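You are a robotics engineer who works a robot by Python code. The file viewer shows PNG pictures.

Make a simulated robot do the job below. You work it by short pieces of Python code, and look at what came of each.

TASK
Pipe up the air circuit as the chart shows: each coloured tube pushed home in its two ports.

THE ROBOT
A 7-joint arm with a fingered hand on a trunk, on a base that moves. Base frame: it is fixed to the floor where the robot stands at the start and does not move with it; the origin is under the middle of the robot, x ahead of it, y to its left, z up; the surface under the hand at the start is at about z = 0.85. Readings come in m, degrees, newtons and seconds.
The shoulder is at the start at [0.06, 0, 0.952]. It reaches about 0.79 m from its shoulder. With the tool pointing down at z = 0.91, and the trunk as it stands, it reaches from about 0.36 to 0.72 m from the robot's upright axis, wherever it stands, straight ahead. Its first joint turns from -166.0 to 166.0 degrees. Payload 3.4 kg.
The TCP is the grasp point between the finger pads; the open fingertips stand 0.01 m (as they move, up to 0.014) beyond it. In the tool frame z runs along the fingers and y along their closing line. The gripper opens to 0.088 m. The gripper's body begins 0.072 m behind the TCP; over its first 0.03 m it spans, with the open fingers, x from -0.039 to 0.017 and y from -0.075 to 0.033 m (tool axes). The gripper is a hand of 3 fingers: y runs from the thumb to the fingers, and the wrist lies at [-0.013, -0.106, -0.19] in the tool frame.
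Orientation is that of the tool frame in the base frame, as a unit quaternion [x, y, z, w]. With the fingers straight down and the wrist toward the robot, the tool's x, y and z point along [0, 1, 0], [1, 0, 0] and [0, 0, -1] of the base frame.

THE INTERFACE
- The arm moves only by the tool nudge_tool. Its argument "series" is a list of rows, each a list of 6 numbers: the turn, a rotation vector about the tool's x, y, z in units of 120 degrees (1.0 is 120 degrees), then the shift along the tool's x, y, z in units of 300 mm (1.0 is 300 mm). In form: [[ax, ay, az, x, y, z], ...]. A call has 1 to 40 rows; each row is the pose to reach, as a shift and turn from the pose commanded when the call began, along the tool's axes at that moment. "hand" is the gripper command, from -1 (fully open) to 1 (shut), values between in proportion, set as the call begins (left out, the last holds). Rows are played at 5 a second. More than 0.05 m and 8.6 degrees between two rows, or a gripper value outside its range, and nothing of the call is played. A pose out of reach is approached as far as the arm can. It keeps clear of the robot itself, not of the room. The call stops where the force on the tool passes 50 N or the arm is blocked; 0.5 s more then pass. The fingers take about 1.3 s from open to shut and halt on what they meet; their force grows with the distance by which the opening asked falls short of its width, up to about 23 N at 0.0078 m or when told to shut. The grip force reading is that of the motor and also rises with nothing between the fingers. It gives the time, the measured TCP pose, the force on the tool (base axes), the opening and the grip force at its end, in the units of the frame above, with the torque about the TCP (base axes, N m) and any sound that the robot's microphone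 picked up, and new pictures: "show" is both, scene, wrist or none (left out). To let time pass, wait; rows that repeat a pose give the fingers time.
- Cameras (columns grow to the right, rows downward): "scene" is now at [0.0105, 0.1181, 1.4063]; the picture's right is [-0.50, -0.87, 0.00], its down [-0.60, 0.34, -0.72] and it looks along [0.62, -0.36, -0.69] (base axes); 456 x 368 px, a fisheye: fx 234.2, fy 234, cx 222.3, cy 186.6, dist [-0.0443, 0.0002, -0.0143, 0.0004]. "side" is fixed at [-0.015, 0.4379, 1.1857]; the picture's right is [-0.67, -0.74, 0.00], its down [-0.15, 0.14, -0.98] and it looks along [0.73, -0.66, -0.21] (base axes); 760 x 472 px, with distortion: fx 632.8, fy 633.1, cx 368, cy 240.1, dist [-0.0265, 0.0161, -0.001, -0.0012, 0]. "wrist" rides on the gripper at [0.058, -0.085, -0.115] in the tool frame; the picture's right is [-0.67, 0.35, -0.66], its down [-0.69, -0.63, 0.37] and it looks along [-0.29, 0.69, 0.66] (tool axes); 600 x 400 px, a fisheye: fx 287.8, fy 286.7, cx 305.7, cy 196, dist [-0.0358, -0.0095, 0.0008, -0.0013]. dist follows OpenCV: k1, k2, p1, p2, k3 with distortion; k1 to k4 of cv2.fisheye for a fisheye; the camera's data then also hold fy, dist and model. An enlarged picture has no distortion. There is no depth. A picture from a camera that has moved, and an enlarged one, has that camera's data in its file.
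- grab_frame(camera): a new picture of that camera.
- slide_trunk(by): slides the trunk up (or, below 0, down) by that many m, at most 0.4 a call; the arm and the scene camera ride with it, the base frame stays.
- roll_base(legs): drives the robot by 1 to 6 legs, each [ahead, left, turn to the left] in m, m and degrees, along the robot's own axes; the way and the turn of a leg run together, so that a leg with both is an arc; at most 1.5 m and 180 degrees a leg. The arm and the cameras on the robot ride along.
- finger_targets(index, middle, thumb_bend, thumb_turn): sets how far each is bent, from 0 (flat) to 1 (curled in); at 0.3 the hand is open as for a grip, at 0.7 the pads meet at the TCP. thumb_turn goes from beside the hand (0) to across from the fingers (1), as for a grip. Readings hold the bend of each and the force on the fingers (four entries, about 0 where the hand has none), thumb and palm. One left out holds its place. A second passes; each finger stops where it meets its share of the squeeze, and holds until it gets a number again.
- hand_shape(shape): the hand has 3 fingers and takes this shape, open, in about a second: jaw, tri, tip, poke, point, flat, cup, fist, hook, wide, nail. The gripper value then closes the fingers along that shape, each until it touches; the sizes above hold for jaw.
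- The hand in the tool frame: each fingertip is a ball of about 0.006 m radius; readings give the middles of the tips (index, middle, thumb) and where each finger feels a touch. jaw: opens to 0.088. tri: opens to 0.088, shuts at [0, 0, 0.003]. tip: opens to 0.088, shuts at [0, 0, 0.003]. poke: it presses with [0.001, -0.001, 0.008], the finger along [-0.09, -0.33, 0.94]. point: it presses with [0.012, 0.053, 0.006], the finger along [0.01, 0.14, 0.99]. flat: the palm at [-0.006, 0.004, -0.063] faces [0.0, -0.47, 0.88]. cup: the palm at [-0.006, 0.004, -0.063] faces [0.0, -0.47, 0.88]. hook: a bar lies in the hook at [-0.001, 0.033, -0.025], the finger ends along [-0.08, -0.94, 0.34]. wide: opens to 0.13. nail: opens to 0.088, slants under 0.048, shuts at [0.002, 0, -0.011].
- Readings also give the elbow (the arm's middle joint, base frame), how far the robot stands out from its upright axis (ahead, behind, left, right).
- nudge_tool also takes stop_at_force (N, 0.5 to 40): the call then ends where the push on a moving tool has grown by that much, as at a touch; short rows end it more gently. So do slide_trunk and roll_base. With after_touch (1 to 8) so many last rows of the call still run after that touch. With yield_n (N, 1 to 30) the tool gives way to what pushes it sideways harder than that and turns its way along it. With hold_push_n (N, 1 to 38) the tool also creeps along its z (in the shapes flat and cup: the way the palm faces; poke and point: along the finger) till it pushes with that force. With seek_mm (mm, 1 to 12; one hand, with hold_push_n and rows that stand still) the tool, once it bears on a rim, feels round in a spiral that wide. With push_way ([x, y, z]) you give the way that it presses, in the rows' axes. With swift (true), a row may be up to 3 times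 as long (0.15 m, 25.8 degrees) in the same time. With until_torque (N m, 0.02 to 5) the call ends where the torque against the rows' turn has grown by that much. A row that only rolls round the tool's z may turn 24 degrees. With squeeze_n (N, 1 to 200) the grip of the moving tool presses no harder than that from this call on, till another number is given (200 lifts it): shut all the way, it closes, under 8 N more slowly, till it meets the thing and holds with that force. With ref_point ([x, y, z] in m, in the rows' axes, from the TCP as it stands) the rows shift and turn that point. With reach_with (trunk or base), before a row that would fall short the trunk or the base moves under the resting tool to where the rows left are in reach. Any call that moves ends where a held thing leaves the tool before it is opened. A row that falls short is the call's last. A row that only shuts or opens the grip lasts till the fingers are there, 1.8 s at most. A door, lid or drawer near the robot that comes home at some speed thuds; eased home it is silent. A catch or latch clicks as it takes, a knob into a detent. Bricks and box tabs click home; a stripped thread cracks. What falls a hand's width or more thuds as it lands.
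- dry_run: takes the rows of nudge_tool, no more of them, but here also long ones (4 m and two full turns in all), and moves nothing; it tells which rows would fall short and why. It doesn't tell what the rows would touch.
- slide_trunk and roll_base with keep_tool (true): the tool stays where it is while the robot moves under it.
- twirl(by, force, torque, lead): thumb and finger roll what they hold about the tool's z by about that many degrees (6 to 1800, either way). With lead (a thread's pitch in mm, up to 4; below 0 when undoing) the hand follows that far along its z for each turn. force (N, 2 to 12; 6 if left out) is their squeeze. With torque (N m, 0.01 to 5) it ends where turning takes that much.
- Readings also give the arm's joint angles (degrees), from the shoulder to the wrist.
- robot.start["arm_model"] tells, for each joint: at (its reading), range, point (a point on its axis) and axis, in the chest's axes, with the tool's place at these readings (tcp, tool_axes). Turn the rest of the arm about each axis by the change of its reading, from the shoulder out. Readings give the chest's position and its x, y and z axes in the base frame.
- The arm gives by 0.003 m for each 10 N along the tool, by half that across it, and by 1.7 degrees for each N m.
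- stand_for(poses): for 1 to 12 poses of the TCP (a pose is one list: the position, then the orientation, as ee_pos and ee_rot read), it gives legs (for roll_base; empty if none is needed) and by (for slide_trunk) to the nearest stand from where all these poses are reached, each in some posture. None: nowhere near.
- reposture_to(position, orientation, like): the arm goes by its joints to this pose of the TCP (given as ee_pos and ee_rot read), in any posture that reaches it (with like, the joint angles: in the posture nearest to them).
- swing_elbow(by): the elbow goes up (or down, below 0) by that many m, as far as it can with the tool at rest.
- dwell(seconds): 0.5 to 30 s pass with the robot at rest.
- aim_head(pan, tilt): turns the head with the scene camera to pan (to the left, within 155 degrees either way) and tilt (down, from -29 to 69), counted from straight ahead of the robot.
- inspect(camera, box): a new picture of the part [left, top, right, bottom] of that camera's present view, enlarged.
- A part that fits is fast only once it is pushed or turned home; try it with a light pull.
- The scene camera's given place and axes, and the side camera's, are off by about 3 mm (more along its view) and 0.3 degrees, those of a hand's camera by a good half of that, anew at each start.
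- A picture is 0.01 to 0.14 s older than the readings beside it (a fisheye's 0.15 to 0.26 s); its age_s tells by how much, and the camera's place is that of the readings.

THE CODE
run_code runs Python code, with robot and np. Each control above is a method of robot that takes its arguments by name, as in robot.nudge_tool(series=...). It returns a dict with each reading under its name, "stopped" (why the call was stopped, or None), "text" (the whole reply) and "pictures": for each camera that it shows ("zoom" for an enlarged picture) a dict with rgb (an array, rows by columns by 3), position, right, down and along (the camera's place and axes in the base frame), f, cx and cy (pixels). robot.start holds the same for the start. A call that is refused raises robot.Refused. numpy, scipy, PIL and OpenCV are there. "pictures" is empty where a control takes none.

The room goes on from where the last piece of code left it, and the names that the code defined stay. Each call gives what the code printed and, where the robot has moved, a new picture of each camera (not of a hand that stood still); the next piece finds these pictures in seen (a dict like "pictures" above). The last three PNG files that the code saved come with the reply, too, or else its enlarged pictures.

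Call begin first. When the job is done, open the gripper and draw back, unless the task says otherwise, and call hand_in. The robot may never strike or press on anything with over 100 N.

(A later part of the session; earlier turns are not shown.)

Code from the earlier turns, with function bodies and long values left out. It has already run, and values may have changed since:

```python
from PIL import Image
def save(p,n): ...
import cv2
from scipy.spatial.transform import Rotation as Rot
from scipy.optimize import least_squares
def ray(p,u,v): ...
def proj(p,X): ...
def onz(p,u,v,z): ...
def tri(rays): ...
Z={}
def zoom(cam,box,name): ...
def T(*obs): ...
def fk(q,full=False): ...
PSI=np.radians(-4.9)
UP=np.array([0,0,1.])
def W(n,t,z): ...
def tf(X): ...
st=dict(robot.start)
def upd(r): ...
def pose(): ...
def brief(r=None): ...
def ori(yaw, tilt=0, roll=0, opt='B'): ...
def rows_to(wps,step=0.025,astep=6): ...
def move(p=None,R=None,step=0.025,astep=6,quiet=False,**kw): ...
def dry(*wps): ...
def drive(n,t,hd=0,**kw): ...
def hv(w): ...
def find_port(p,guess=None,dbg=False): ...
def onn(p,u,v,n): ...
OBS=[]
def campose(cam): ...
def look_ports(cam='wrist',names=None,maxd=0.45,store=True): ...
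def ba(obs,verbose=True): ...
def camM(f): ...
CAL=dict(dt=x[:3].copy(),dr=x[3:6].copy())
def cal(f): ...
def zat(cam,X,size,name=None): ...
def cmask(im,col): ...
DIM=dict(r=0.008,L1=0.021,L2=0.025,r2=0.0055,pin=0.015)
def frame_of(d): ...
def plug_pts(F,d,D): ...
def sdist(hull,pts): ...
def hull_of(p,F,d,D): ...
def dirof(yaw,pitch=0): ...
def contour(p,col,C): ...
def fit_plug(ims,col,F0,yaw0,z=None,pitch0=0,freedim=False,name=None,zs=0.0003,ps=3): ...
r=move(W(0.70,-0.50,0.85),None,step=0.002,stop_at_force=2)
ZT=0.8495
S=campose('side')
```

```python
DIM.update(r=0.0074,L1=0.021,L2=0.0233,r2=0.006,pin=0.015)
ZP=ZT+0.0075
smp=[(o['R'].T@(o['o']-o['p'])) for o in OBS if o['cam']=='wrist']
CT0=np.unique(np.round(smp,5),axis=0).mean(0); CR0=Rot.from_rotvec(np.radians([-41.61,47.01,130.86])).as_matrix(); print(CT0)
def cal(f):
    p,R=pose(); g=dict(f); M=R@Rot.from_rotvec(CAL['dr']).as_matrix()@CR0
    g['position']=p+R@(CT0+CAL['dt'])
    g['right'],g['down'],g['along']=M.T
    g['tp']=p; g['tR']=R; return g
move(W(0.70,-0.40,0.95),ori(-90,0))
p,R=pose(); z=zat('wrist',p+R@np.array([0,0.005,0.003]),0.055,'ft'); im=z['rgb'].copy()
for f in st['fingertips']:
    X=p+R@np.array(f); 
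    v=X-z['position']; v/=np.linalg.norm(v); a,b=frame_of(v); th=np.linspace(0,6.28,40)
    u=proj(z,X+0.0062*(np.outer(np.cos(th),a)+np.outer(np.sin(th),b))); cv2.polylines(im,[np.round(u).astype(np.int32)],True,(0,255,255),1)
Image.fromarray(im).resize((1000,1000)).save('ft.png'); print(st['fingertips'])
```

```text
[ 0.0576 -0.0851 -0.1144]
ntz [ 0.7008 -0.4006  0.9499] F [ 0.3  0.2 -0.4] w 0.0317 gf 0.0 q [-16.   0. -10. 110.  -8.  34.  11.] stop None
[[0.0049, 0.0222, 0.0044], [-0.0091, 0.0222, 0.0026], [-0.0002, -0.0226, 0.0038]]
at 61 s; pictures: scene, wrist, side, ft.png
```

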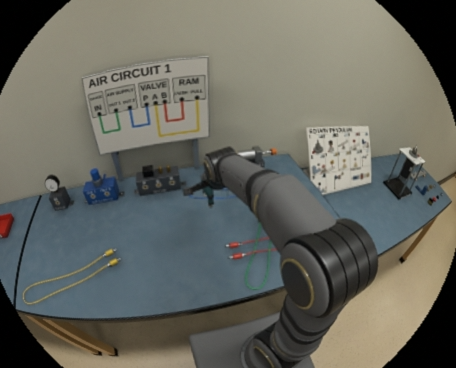

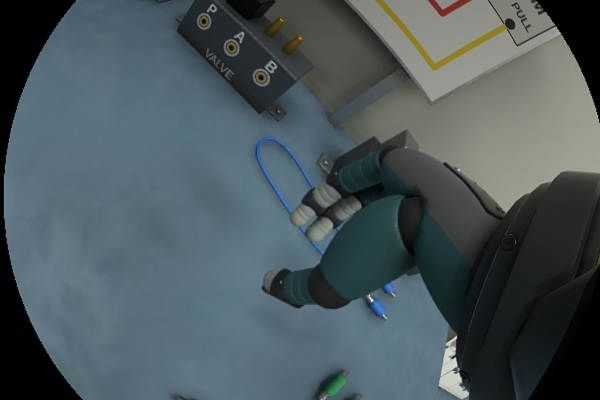

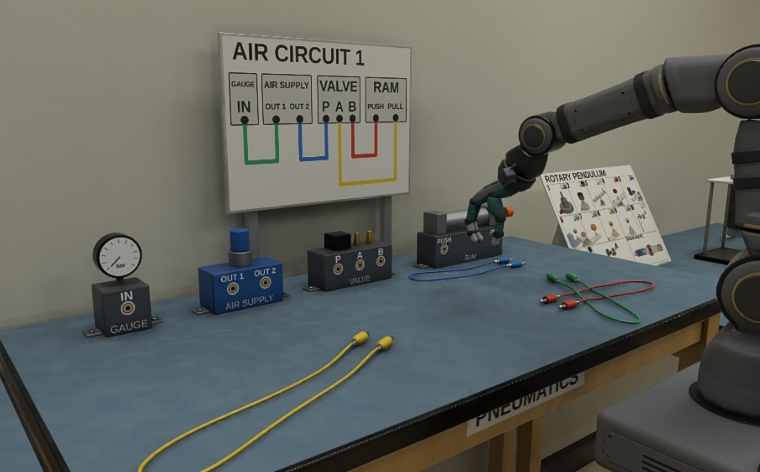

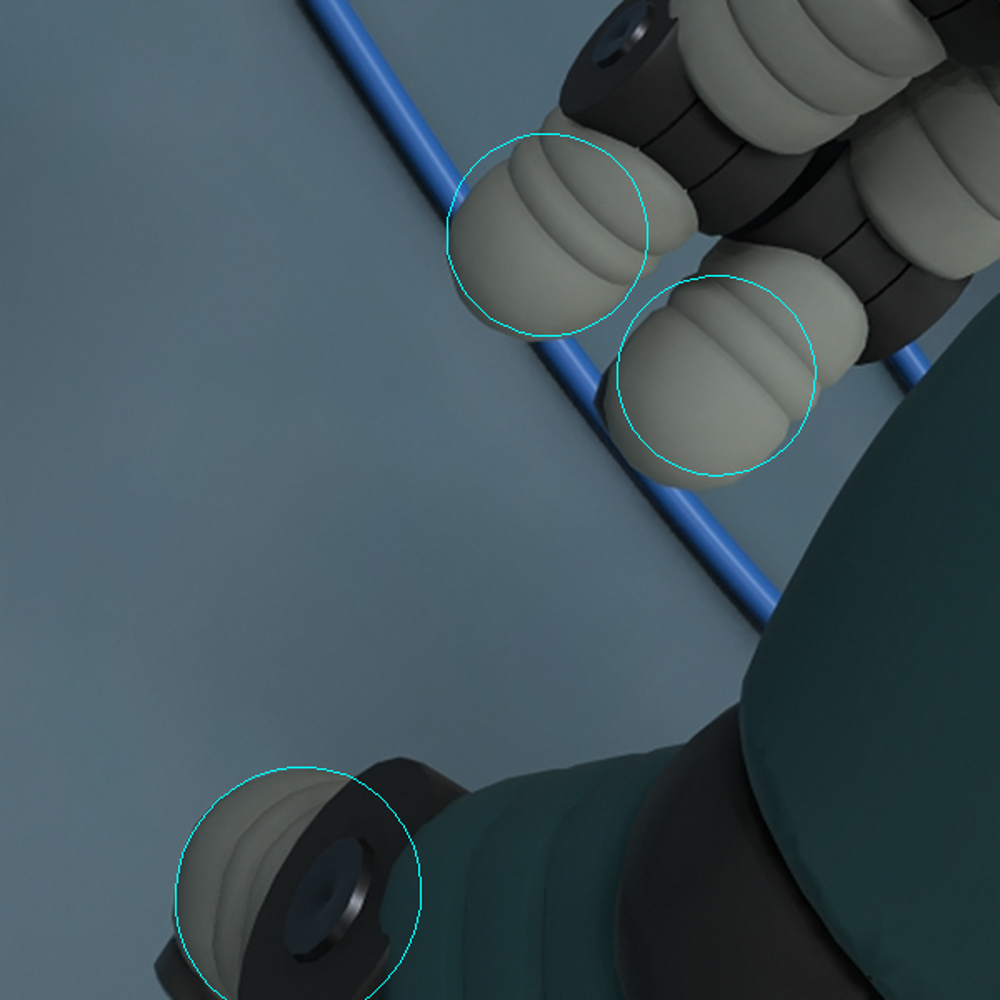

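```python
TILT=12
def grasp_pose(F,yaw,opt,tilt=TILT,s=None):
    if s is None: s=0.015 if opt=='B' else 0.0112
    p=F-dirof(yaw)*s; R=ori(yaw,tilt,opt=opt)
    low=max((R@np.array(v))@(-UP) for v in ([0.008,0.02,0.0112],[-0.011,0.02,0.0100],[0,-0.02,0.0105]))
    p[2]=ZT+low+0.0003
    return p,R
def hover(col,F,yaw,opt,h=0.028,tilt=TILT,**kw):
    p,R=grasp_pose(F,yaw,opt,tilt); move(p+UP*h,R,**kw)
    z=zat('wrist',F-dirof(yaw)*0.01,0.07,'hv')
    F,yaw,_=fit_plug([z],col,F,yaw,z=ZP,name='hv',ps=0.5)
    return F,yaw
F,yaw=W(0.821,-0.609,ZP),-99.4
p,R=grasp_pose(F,yaw,'B'); print(tf(p))
move(p+UP*0.07,R,hand=hv(0.029))
F,yaw=hover('blue',F,yaw,'B')
p,R=grasp_pose(F,yaw,'B'); move(p,R,step=0.004,stop_at_force=3); print(st['fingertips'],st.get('touch'),st['finger forces'])
z=zat('wrist',F-dirof(yaw)*0.01,0.07,'g1'); zat('side',F,0.12,'g2');
```

```text
[ 0.8234 -0.5942  0.8624]
ntz [ 0.8233 -0.5939  0.9314] F [-0.4  0.2  0.3] w 0.0292 gf 0.1 q [  2.  32. -15.  72.   1.  39.  -7.] stop None
ntz [ 0.8219 -0.5944  0.8916] F [-0.9 -0.2  0.4] w 0.0292 gf 0.2 q [  2.  34. -15.  77.  -0.  33.  -6.] stop None
F [ 0.8187 -0.6062  0.8568] yaw -99.1 pitch 0.0 cost 3.5 
ntz [ 0.823  -0.5926  0.8614] F [-1.  -0.1  0.3] w 0.0292 gf 0.1 q [  1.  36. -15.  80.  -0.  28.  -5.] stop None
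[[0.0054, 0.0214, 0.003], [-0.0087, 0.0198, 0.004], [-0.0001, -0.0215, 0.0018]] [[0.0079, 0.0232, 0.0103], None, None] [0.0, 0.1, 0.0, 0.0, 0.1, 0.0]
at 67 s; pictures: scene, wrist, side, hv.png, g1.png, g2.png
```

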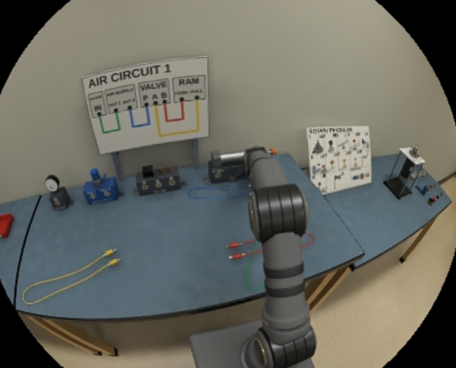

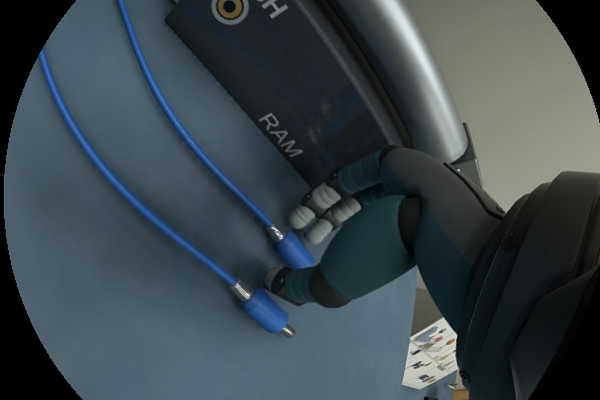

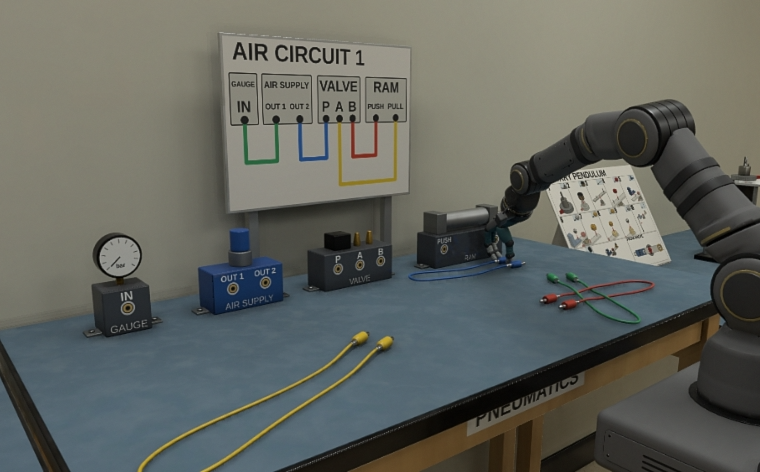

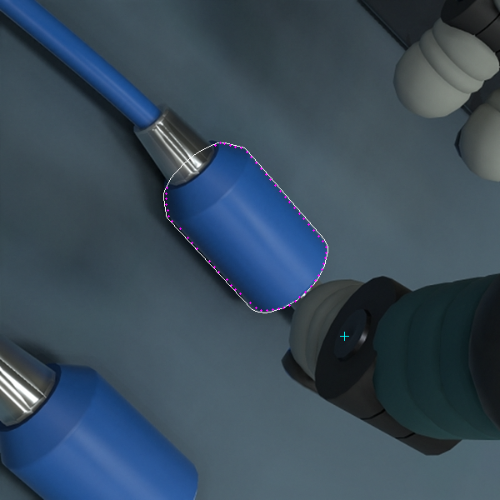

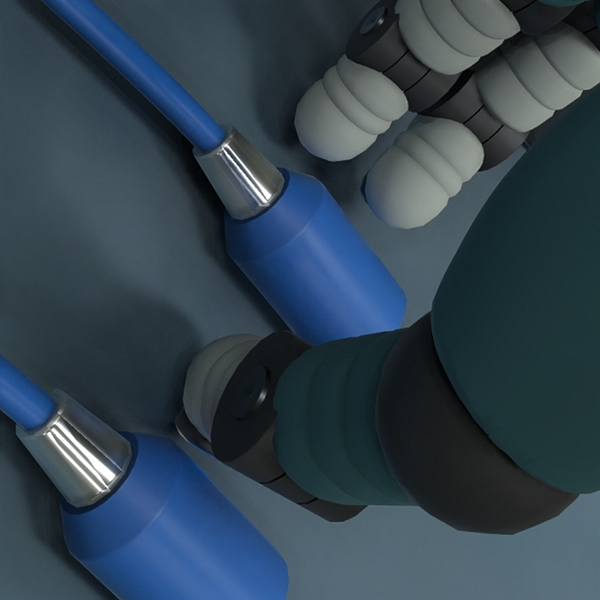

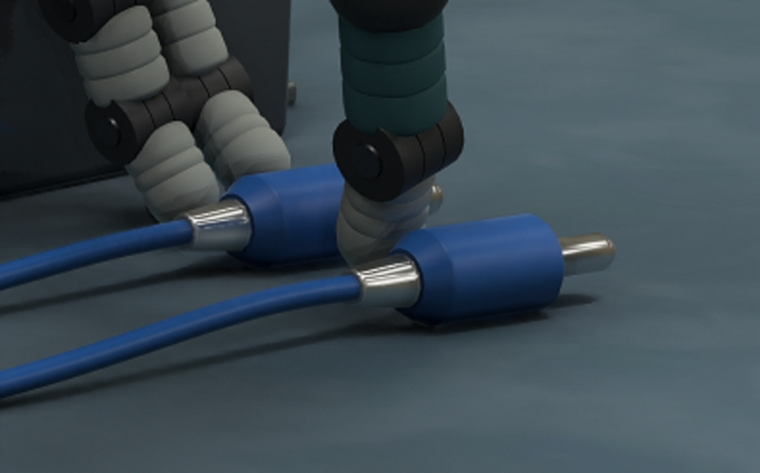

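```python
def upd(r):
    st['touch']=None; st['sound']=None
    for k,v in r.items():
        if k!='pictures': st[k]=v
    for line in r['text'].split('\n'):
        if any(w in line.lower() for w in('sound','heard','click','thud')): print('>>',line)
    return r
fit_plug([Z['hv']],'blue',F,yaw,z=ZP,freedim=True,ps=0.3)
DIM.update(L1=0.0195,L2=0.0238,r2=0.0052)
F1,y1,_=fit_plug([Z['hv']],'blue',F,yaw,z=ZP,ps=0.3,name='f2')
F1,y1,_=fit_plug([Z['g1']],'blue',F,yaw,z=ZP,ps=0.3,name='f1')
p,R=pose(); print(R.T@(F1-p))
def hold(n=8,**kw):
    r=upd(robot.nudge_tool(series=[[0]*6]*n,**kw)); brief(); print(' tips',st['fingertips'],'touch',st['touch'],'ff',st['finger forces']); return r
hold(hand=1,squeeze_n=14)
z=zat('wrist',F-dirof(yaw)*0.01,0.07,'g1')
```

```text
F [ 0.8186 -0.6061  0.857 ] yaw -99.3 pitch -0.0 cost 0.9 {'r': np.float64(0.007224913073798654), 'L1': np.float64(0.020973151769799542), 'L2': np.float64(0.02320371750095517), 'r2': np.float64(0.0059023607382308815), 'pin': 0.015}
F [ 0.8185 -0.6057  0.8571] yaw -99.9 pitch 0.0 cost 5.6 
F [ 0.8201 -0.6072  0.857 ] yaw -99.1 pitch 0.0 cost 8.2 
[-0.0137 -0.0005  0.0075]
ntz [ 0.8229 -0.5926  0.8615] F [-0.2  1.3  1.3] w 0.0091 gf 13.7 q [  1.  36. -15.  80.  -0.  28.  -5.] stop None
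 tips [[0.004, 0.0095, 0.0044], [-0.0098, 0.0086, 0.0034], [0.0004, -0.012, 0.0019]] touch [[0.0045, 0.0063, 0.0033], [-0.0087, 0.0059, 0.0042], [0.0006, -0.0077, 0.0036]] ff [8.8, 3.4, 0.0, 0.0, 12.8, 0.1]
at 69 s; pictures: scene, wrist, side, f2.png, f1.png, g1.png
```

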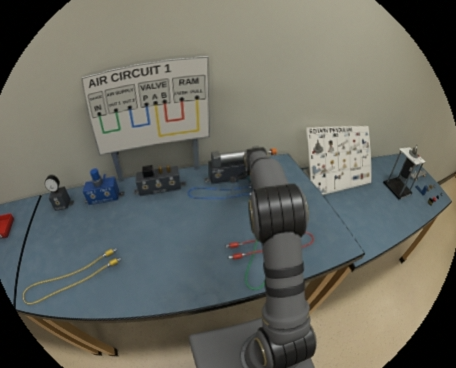

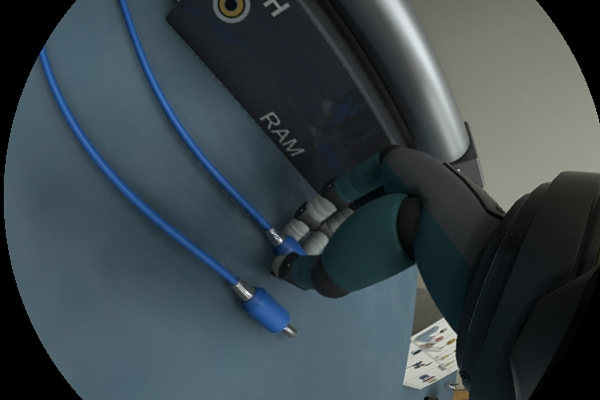

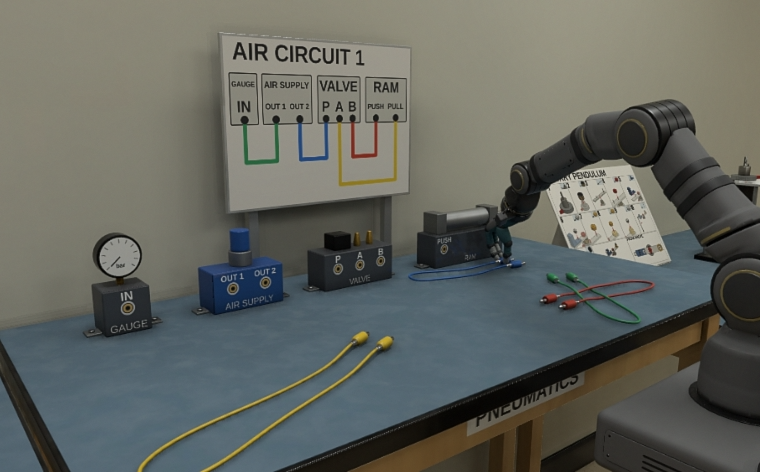

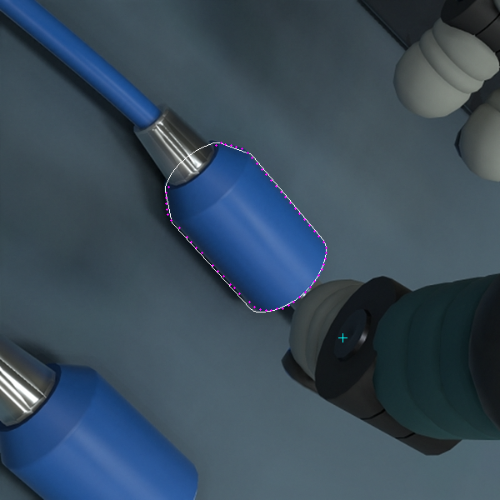

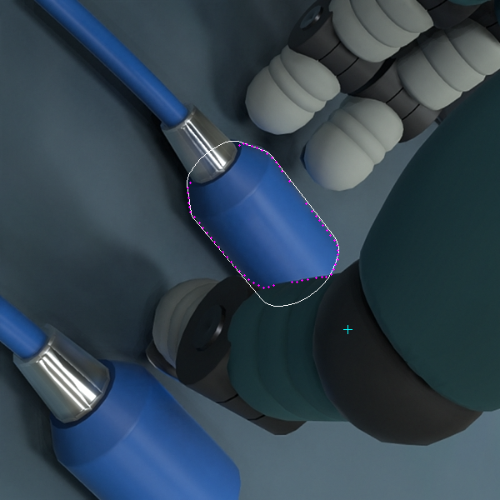

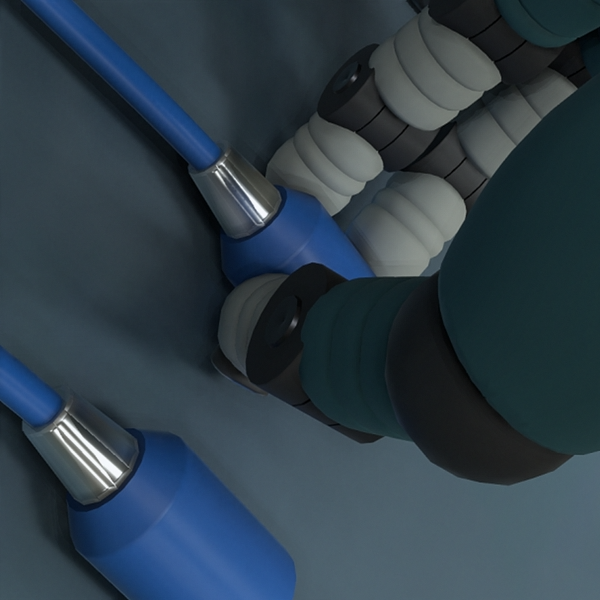

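```python
DIM.update(r=0.0073,L1=0.021,L2=0.0233,r2=0.006)
p,R=pose(); move(p+UP*0.03,None,step=0.008); print(st['touch'],st['finger forces'])
p,R=pose(); zat('side',p,0.10,'g2'); zat('wrist',p,0.07,'g1')
move(W(0.79,-0.42,0.93),ori(-10,TILT),step=0.015,astep=5); print(st['touch'],st['finger forces'])
```

```text
ntz [ 0.8219 -0.5918  0.8905] F [-0.2  0.1  0. ] w 0.0091 gf 14.0 q [  1.  33. -15.  77.  -0.  32.  -5.] stop None
[[0.0051, 0.0055, 0.0039], [-0.0087, 0.0061, 0.0038], [-0.001, -0.0082, 0.0025]] [8.8, 3.7, 0.0, 0.1, 12.4, 0.0]
ntz [ 0.7905 -0.4207  0.9309] F [-0.4 -0.3 -0.4] w 0.0079 gf 13.6 q [ 26.  39.  30.  65.  19.  66. -94.] stop None
[[0.0055, 0.0061, 0.0047], [-0.0081, 0.0049, 0.0043], [0.0009, -0.0086, 0.0027]] [9.6, 3.2, 0.0, 0.0, 12.9, 0.0]
at 75 s; pictures: scene, wrist, side, g2.png, g1.png
```

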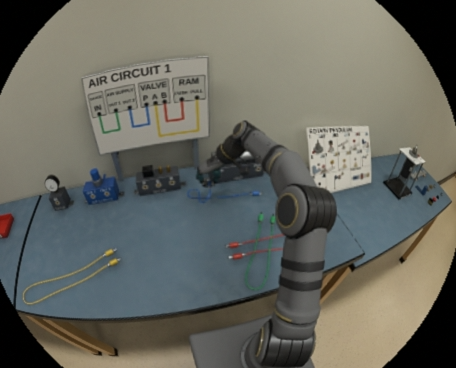

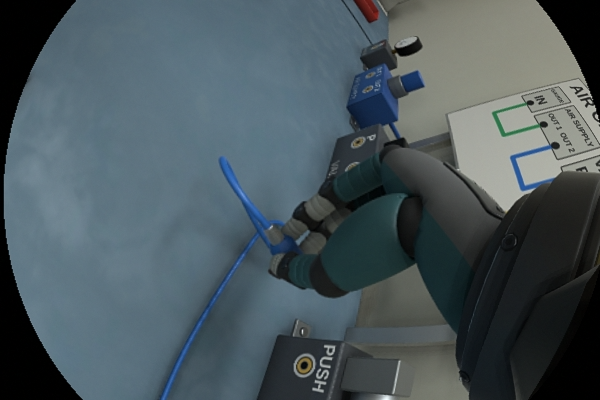

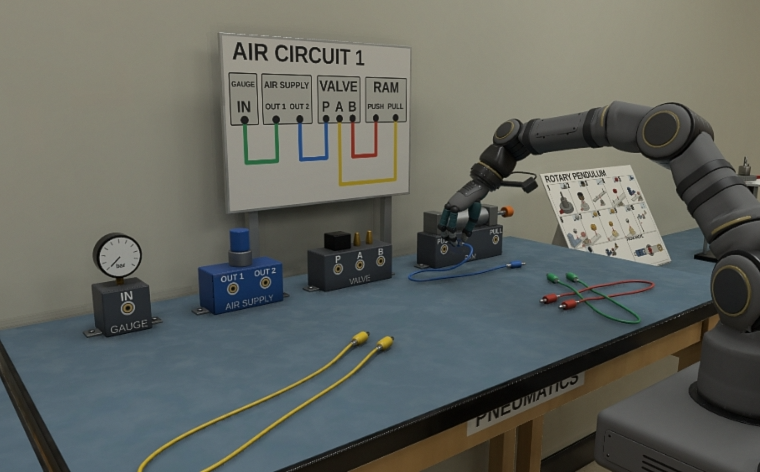

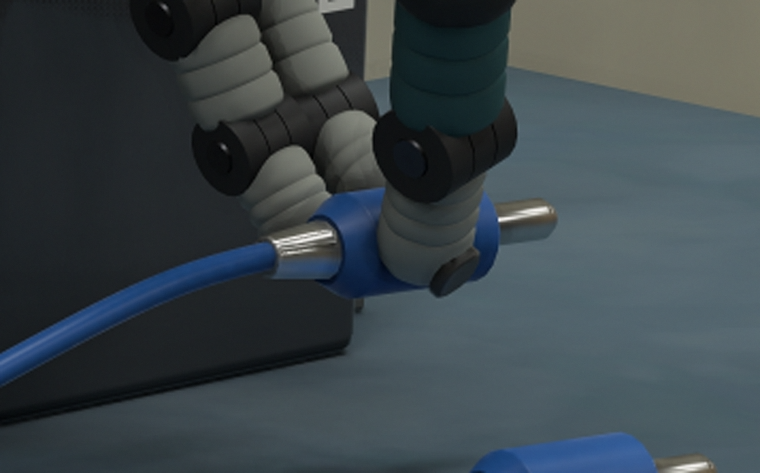

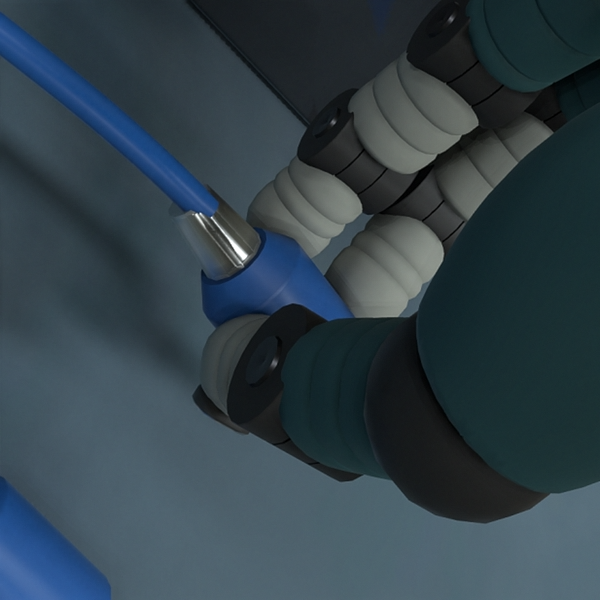

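```python
move(W(0.745,-0.36,0.93),ori(0,TILT),step=0.015,astep=5)
drive(0.22,-0.30); drive(0.24,-0.17); brief(); print(st['touch'],st['finger forces'],st['stands out'])
p,R=pose()
upd(robot.aim_head(pan=-5,tilt=42))
zat('side',p,0.10,'g2'); look_ports(names=['OUT1','OUT2','IN']);
```

```text
ntz [ 0.7446 -0.3595  0.932 ] F [-0.8 -0.4  0.6] w 0.0077 gf 13.9 q [ 26.  31.  35.  78.  21.  65. -98.] stop None
base [ 0.2204 -0.3026] -4.8 None
base [ 0.2396 -0.1695] -5.0 None
ntz [ 0.7848 -0.0804  0.9322] F [ 0.4 -0.6 -0.3] w 0.0077 gf 13.7 q [ 26.  31.  35.  78.  21.  65. -99.] stop None
[[0.0058, 0.0065, 0.0035], [-0.0084, 0.0049, 0.0045], [0.0003, -0.009, 0.0027]] [9.2, 4.2, 0.0, 0.0, 13.5, 0.0] [0.568, 0.277, 0.27, 0.251]
wrist {}
at 81 s; pictures: scene, wrist, side, g2.png
```

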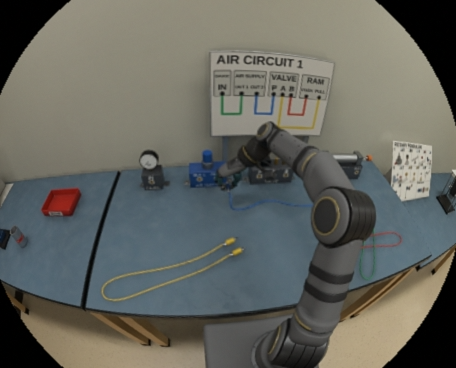

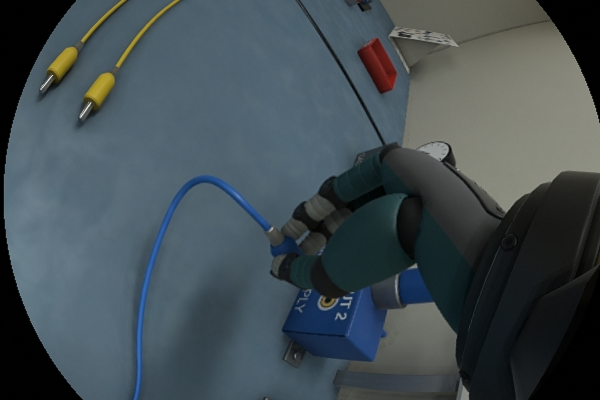

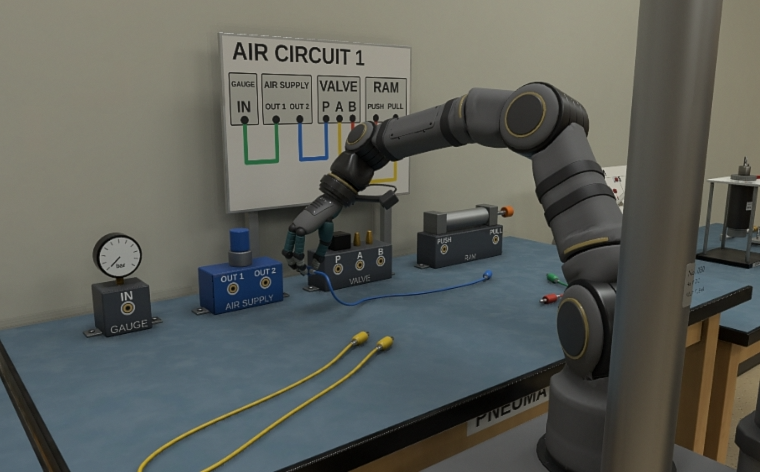

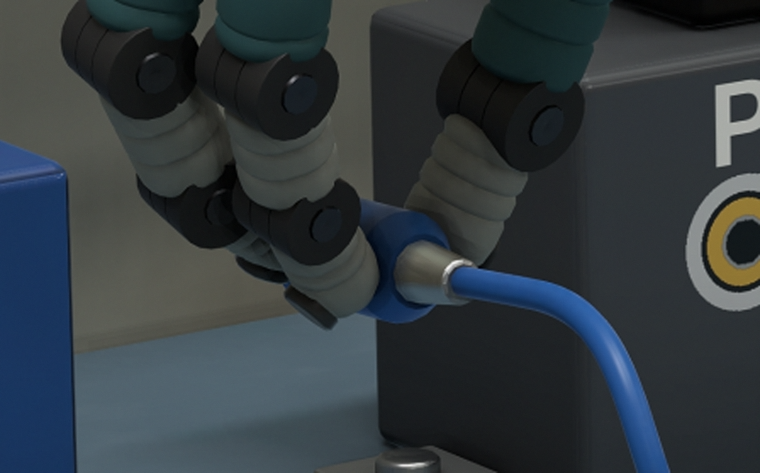

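```python
p,R=pose(); zat('scene',p,0.12,'g0')
move(W(0.76,-0.10,0.93),ori(-100,TILT),step=0.015,astep=5); look_ports(names=['OUT1','OUT2','IN'])
p,R=pose(); zat('side',p,0.10,'g2'); zat('scene',p,0.12,'g3'); zat('wrist',p,0.06,'g1'); P1=(p,R)
Image.fromarray(np.hstack([Z['g0']['rgb'],Z['g3']['rgb']])).save('g3.png')
import os; os.remove('g0.png')
```

```text
ntz [ 0.7573 -0.098   0.9306] F [ 0.5 -0.4 -0.2] w 0.008 gf 13.7 q [ -7.  10.  11. 102. -40.  45.  47.] stop None
wrist {'OUT1': array([0.877 , 0.0015, 0.8903]), 'OUT2': array([ 0.877 , -0.0577,  0.89  ])}
at 85 s; pictures: scene, wrist, side, g2.png, g1.png, g3.png
```

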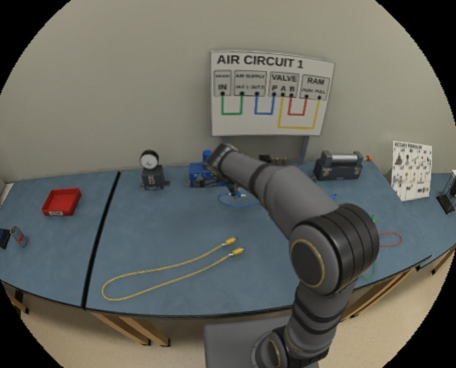

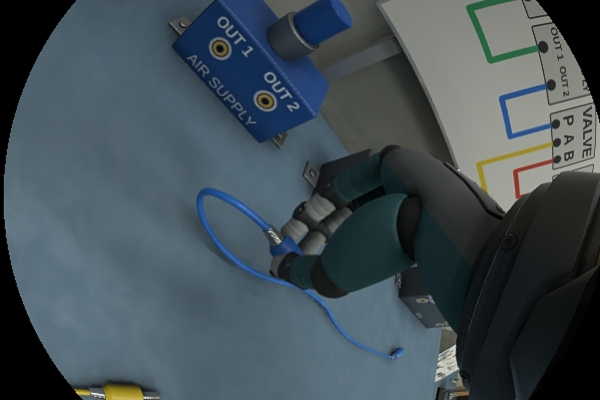

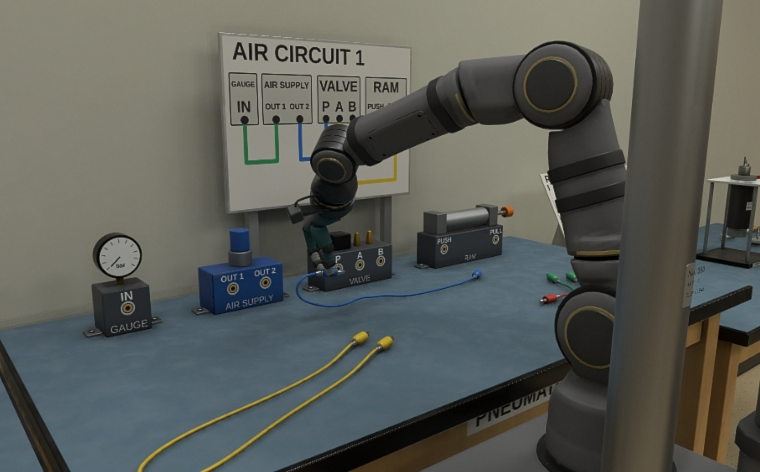

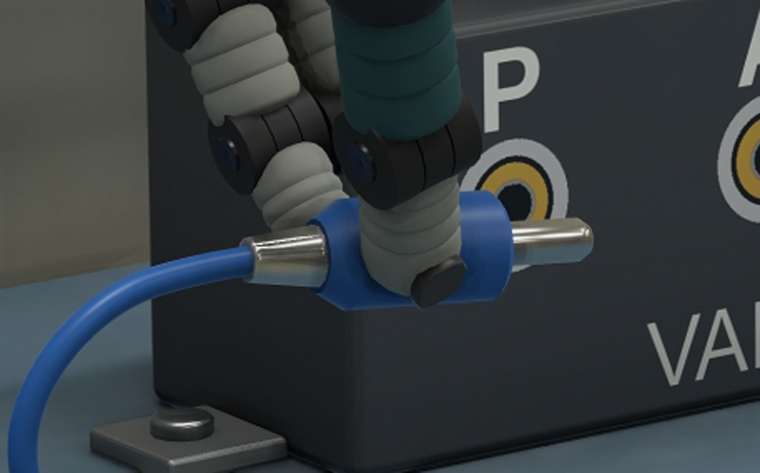

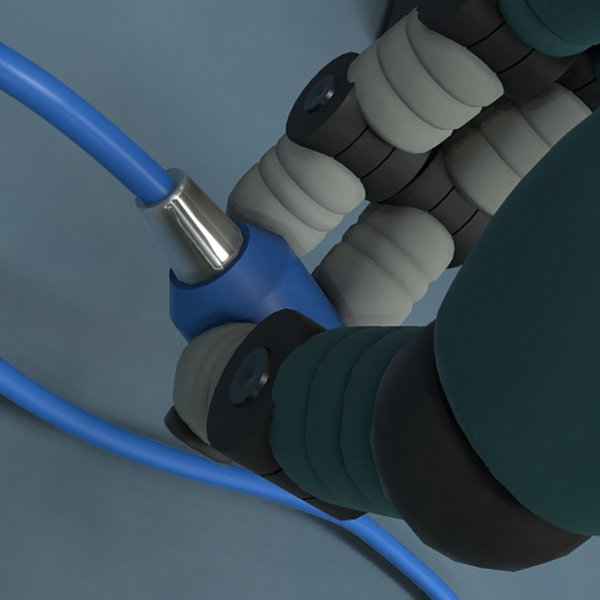

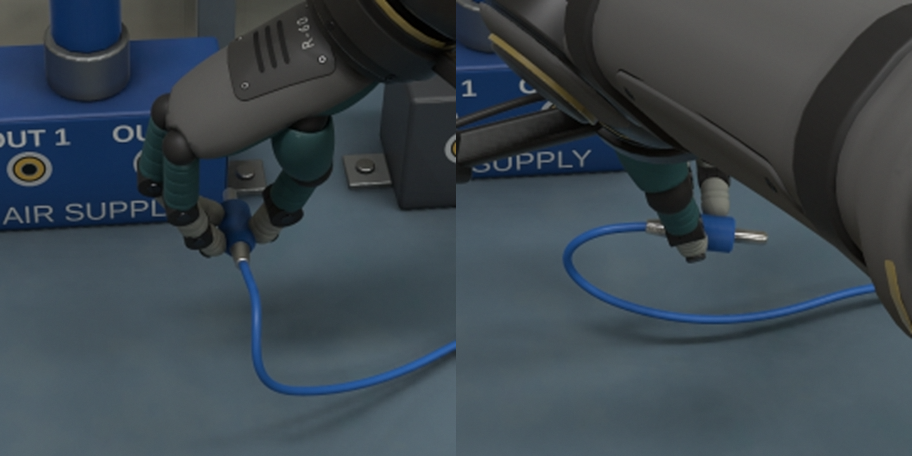

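```python
p,R=P1
a,ea=T(('g2',251,261),('g3',191.5,227.5)); b,eb=T(('g2',593,238),('g3',311.5,239))
print(tf(a),ea,tf(b),eb,np.linalg.norm(b-a))
d=(b-a)/np.linalg.norm(b-a); dn=tf(d); print('yaw',np.degrees(np.arctan2(dn[1],dn[0])),'pitch',np.degrees(np.arcsin(dn[2])),'tool',R.T@d, R.T@(a-p), R.T@(b-p))
o,dd=ray(Z['g1'],161,190); o=R.T@(o-p); dd=R.T@dd
for y in (-0.002,-0.001,0,0.001): print(o+dd*(y-o[1])/dd[1])
print(st['touch'],st['fingertips'])
for nm in ('g2','g3'):
    print([proj(Z[nm],p+R@np.array(f)) for f in st['fingertips']])
```

```text
[ 0.7637 -0.0821  0.9279] [np.float64(1.17), np.float64(1.17)] [ 0.7549 -0.1308  0.9254] [np.float64(0.76), np.float64(0.76)] 0.04957582008552713
yaw -100.26585971774725 pitch -2.9085913138019146 tool [-0.9669 -0.0066  0.2551] [ 0.017   0.0036 -0.0008] [-0.031   0.0032  0.0118]
[ 0.0186 -0.002   0.0025]
[ 0.0182 -0.001   0.0038]
[0.0177 0.     0.0052]
[0.0172 0.001  0.0066]
[[0.0057, 0.007, 0.0043], [-0.0081, 0.0056, 0.0048], [0.0008, -0.0089, 0.0024]] [[0.005, 0.0093, 0.003], [-0.0082, 0.008, 0.0033], [0.0005, -0.0119, 0.0022]]
[array([328.6004, 254.2202]), array([421.0384, 227.6319]), array([421.7424, 274.6786])]
[array([220.659 , 219.9309]), array([252.2831, 219.6951]), array([228.6193, 253.5822])]
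at 85 s; pictures: none, as the robot has not moved
```

```python
def toolray(z,u,v):
    o,dd=ray(z,u,v); return R.T@(o-p),R.T@dd
for uv in [(261,287),(603,264),(518,272)]:
    o,dd=toolray(Z['g2'],*uv); print(o+dd*(-0.0015-o[1])/dd[1])
print(tri([toolray(Z['g2'],261,287),toolray(Z['g1'],161,190)]))
# more views of the supply's ports
move(W(0.76,-0.17,0.95),ori(-60,TILT),step=0.015,astep=5); look_ports(names=['OUT1','OUT2','IN','P'])
move(W(0.79,-0.02,0.93),ori(0,TILT),step=0.015,astep=5); look_ports(names=['OUT1','OUT2','IN','P'])
move(W(0.81,0.01,0.90),ori(0,TILT),step=0.015,astep=5); look_ports(names=['OUT1','OUT2','IN','P'])
x,ks=ba([o for o in OBS if o['cam']=='wrist'])
```

```text
[ 0.0191 -0.0015  0.0003]
[-0.0291 -0.0015  0.0134]
[-0.0168 -0.0015  0.0104]
(array([ 0.0199, -0.0044, -0.0008]), [np.float64(0.15), np.float64(0.15)])
ntz [ 0.7613 -0.1725  0.9496] F [ 0.  -0.3  0.8] w 0.0079 gf 13.5 q [ 15.   4.  10. 105.  19.  35. -51.] stop None
wrist {'OUT1': array([0.877 , 0.0022, 0.8902]), 'OUT2': array([ 0.877 , -0.0567,  0.8901])}
ntz [ 0.7898 -0.0181  0.9308] F [-0.6 -0.2 -0.8] w 0.0082 gf 13.8 q [ 10.  31.  23.  75.  27.  62. -96.] stop None
wrist {'OUT2': array([ 0.877 , -0.052 ,  0.8903])}
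ntz [0.809  0.0101 0.9004] F [1.1 0.9 0. ] w 0.0 gf 6.4 q [  6.  38.  23.  70.  24.  59. -94.] stop stopped in row 4: the held thing left the tool; the commanded pose is now the measured one
wrist {'OUT1': array([0.877 , 0.0066, 0.8914])}
dt [ 0.0014 -0.003  -0.0003] dr [-0.0218  0.0443 -0.3121]
A [ 0.8794 -0.2534  0.8864]
B [ 0.8802 -0.3037  0.8863]
OUT1 [0.8756 0.0048 0.8892]
OUT2 [ 0.8753 -0.0546  0.8892]
P [ 0.882  -0.2022  0.8838]
PULL [ 0.8809 -0.6338  0.8857]
PUSH [ 0.8795 -0.4752  0.8868]
PUSH [ 0.78 -0.47  0.96] [-0.1  0.2  0. ]
P [ 0.78 -0.47  0.96] [ 0.4 -0.1  0.3]
PULL [ 0.77 -0.6   0.97] [ 0.1 -0.   0.1]
PUSH [ 0.76 -0.58  0.96] [-0.7 -0.  -1. ]
B [ 0.76 -0.58  0.96] [-1.   0.2 -0.9]
PUSH [ 0.76 -0.6   0.95] [ 0.1 -0.1  0.1]
PULL [ 0.76 -0.42  0.95] [-0.1  0.  -0.1]
A [ 0.76 -0.42  0.95] [-0.  -0.1 -0.1]
B [ 0.76 -0.42  0.95] [ 0.2 -0.5  0.1]
P [ 0.76 -0.32  0.95] [ 0.7 -1.2  0.4]
A [ 0.76 -0.32  0.95] [ 0.7 -1.2  0.7]
B [ 0.76 -0.32  0.95] [ 0.8 -1.2  1.1]
PUSH [ 0.74 -0.34  0.96] [1.3 0.6 0.6]
P [ 0.74 -0.34  0.96] [-1.1  1.3 -0.7]
A [ 0.74 -0.34  0.96] [-0.7  1.4 -0.6]
B [ 0.74 -0.34  0.96] [ 0.2  1.5 -0.2]
PUSH [ 0.76 -0.36  0.96] [-0.6 -0.7  0.3]
B [ 0.76 -0.36  0.96] [-0.2 -0.1 -0.1]
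OUT1 [ 0.76 -0.1   0.93] [0.1 0.1 0.1]
OUT2 [ 0.76 -0.1   0.93] [ 0.   0.2 -0.1]
OUT1 [ 0.76 -0.17  0.95] [0.6 0.1 0.9]
OUT2 [ 0.76 -0.17  0.95] [0.3 0.3 0.7]
OUT2 [ 0.79 -0.02  0.93] [-0.3 -0.5 -0.6]
OUT1 [0.81 0.01 0.9 ] [-0.7 -0.1 -1. ]
at 94 s; pictures: scene, wrist, side, 189_zoom.png, 192_zoom.png, 193_zoom.png
```

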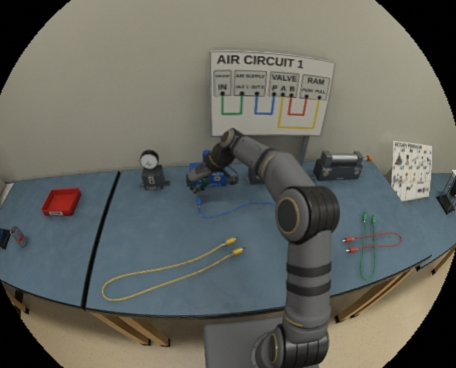

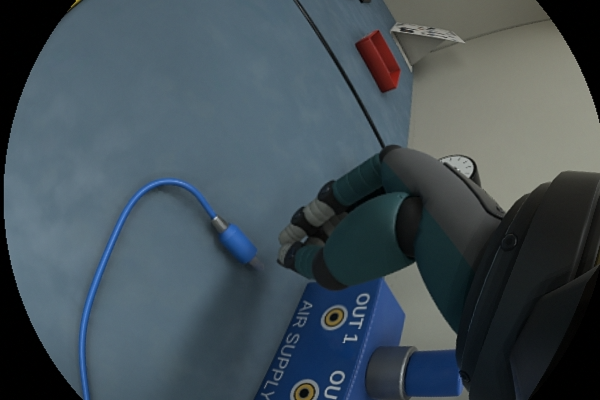

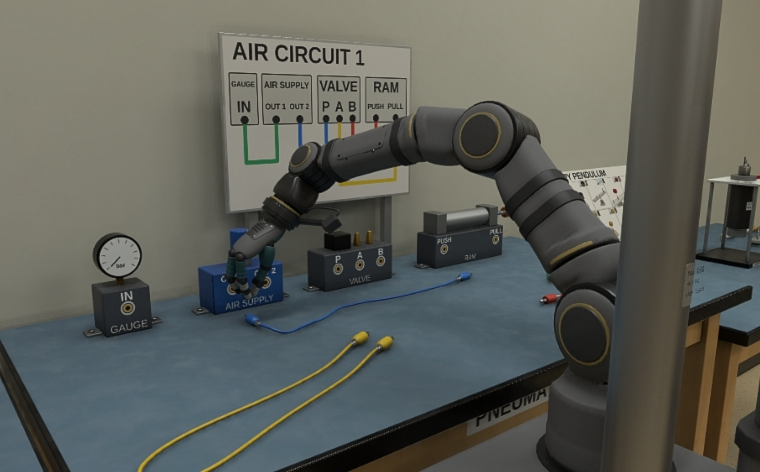

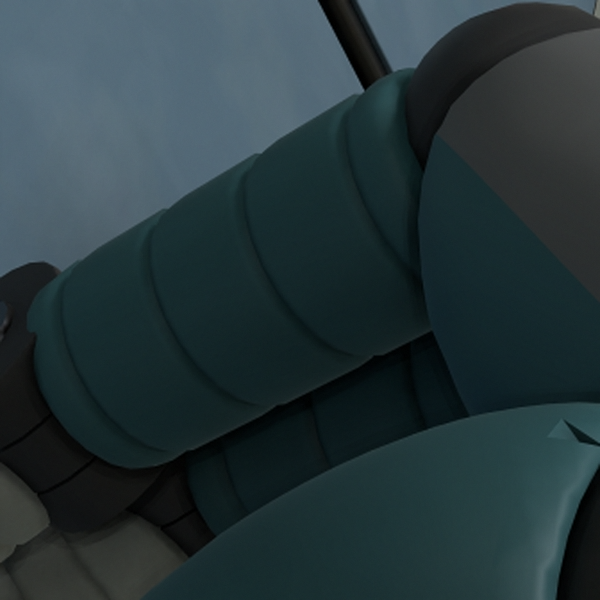

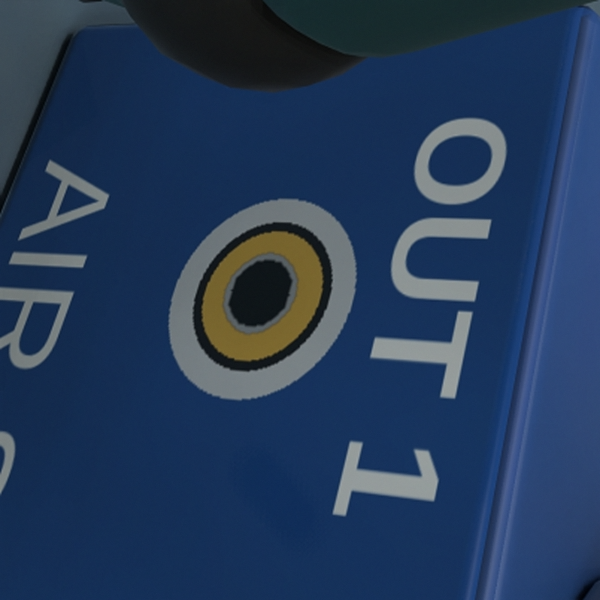

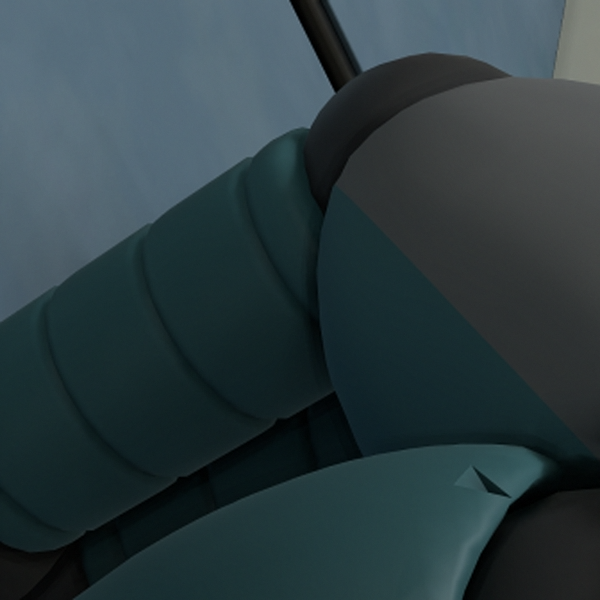

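```python
move(W(0.74,0.0,0.96),ori(-25,0),hand=hv(0.03),squeeze_n=8)
tiles=[]
for sh in ('nail','tip','tri','jaw'):
    upd(robot.hand_shape(shape=sh))
    for w in (0.028,0.012):
        r=upd(robot.nudge_tool(series=[[0]*6]*6,hand=hv(w))); print(sh,w,st['grip_width'],st['fingertips'],st['bend'])
        p,R=pose(); z=zat('side',p+UP*0.025,0.16); tiles.append(z['rgb'][:,150:610])
Image.fromarray(np.vstack([np.hstack(tiles[0::2]),np.hstack(tiles[1::2])])).save('shapes.png')
```

```text
ntz [ 0.74   -0.0021  0.9626] F [-0.   0.1 -0.5] w 0.0296 gf 0.1 q [  6.  16.  19.  88.  29.  56. -66.] stop None
nail 0.028 0.0284 [[0.0006, 0.02, -0.0102], [-0.0084, -0.0035, -0.0394], [0.0004, -0.0215, -0.0119]] [0.68, 0.93, 0.5, 1.0]
nail 0.012 0.0134 [[0.0023, 0.0124, -0.011], [-0.0078, -0.0028, -0.04], [0.0016, -0.0108, -0.0118]] [0.73, 0.93, 0.5, 1.0]
tip 0.028 0.0285 [[0.0, 0.0197, 0.0036], [-0.0078, -0.0028, -0.04], [-0.0002, -0.0206, 0.0022]] [0.58, 0.93, 0.57, 1.0]
tip 0.012 0.0088 [[0.0012, 0.0113, 0.0037], [-0.0078, -0.0028, -0.04], [0.0004, -0.014, 0.0025]] [0.64, 0.93, 0.67, 1.0]
tri 0.028 0.0292 [[0.0078, 0.0203, 0.0033], [-0.0066, 0.0196, 0.0034], [-0.0004, -0.0209, 0.0016]] [0.57, 0.58, 0.57, 1.0]
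tri 0.012 0.0104 [[0.0069, 0.0106, 0.0032], [-0.0067, 0.0118, 0.0027], [-0.0004, -0.0121, 0.0027]] [0.65, 0.65, 0.66, 1.0]
jaw 0.028 0.029 [[0.0049, 0.0202, 0.0036], [-0.009, 0.0194, 0.0022], [-0.0003, -0.0207, 0.0017]] [0.57, 0.57, 0.57, 1.0]
jaw 0.012 0.0126 [[0.0053, 0.012, 0.0035], [-0.0095, 0.0123, 0.0034], [-0.0001, -0.0124, 0.0027]] [0.65, 0.65, 0.65, 1.0]
at 119 s; pictures: scene, wrist, side, shapes.png
```

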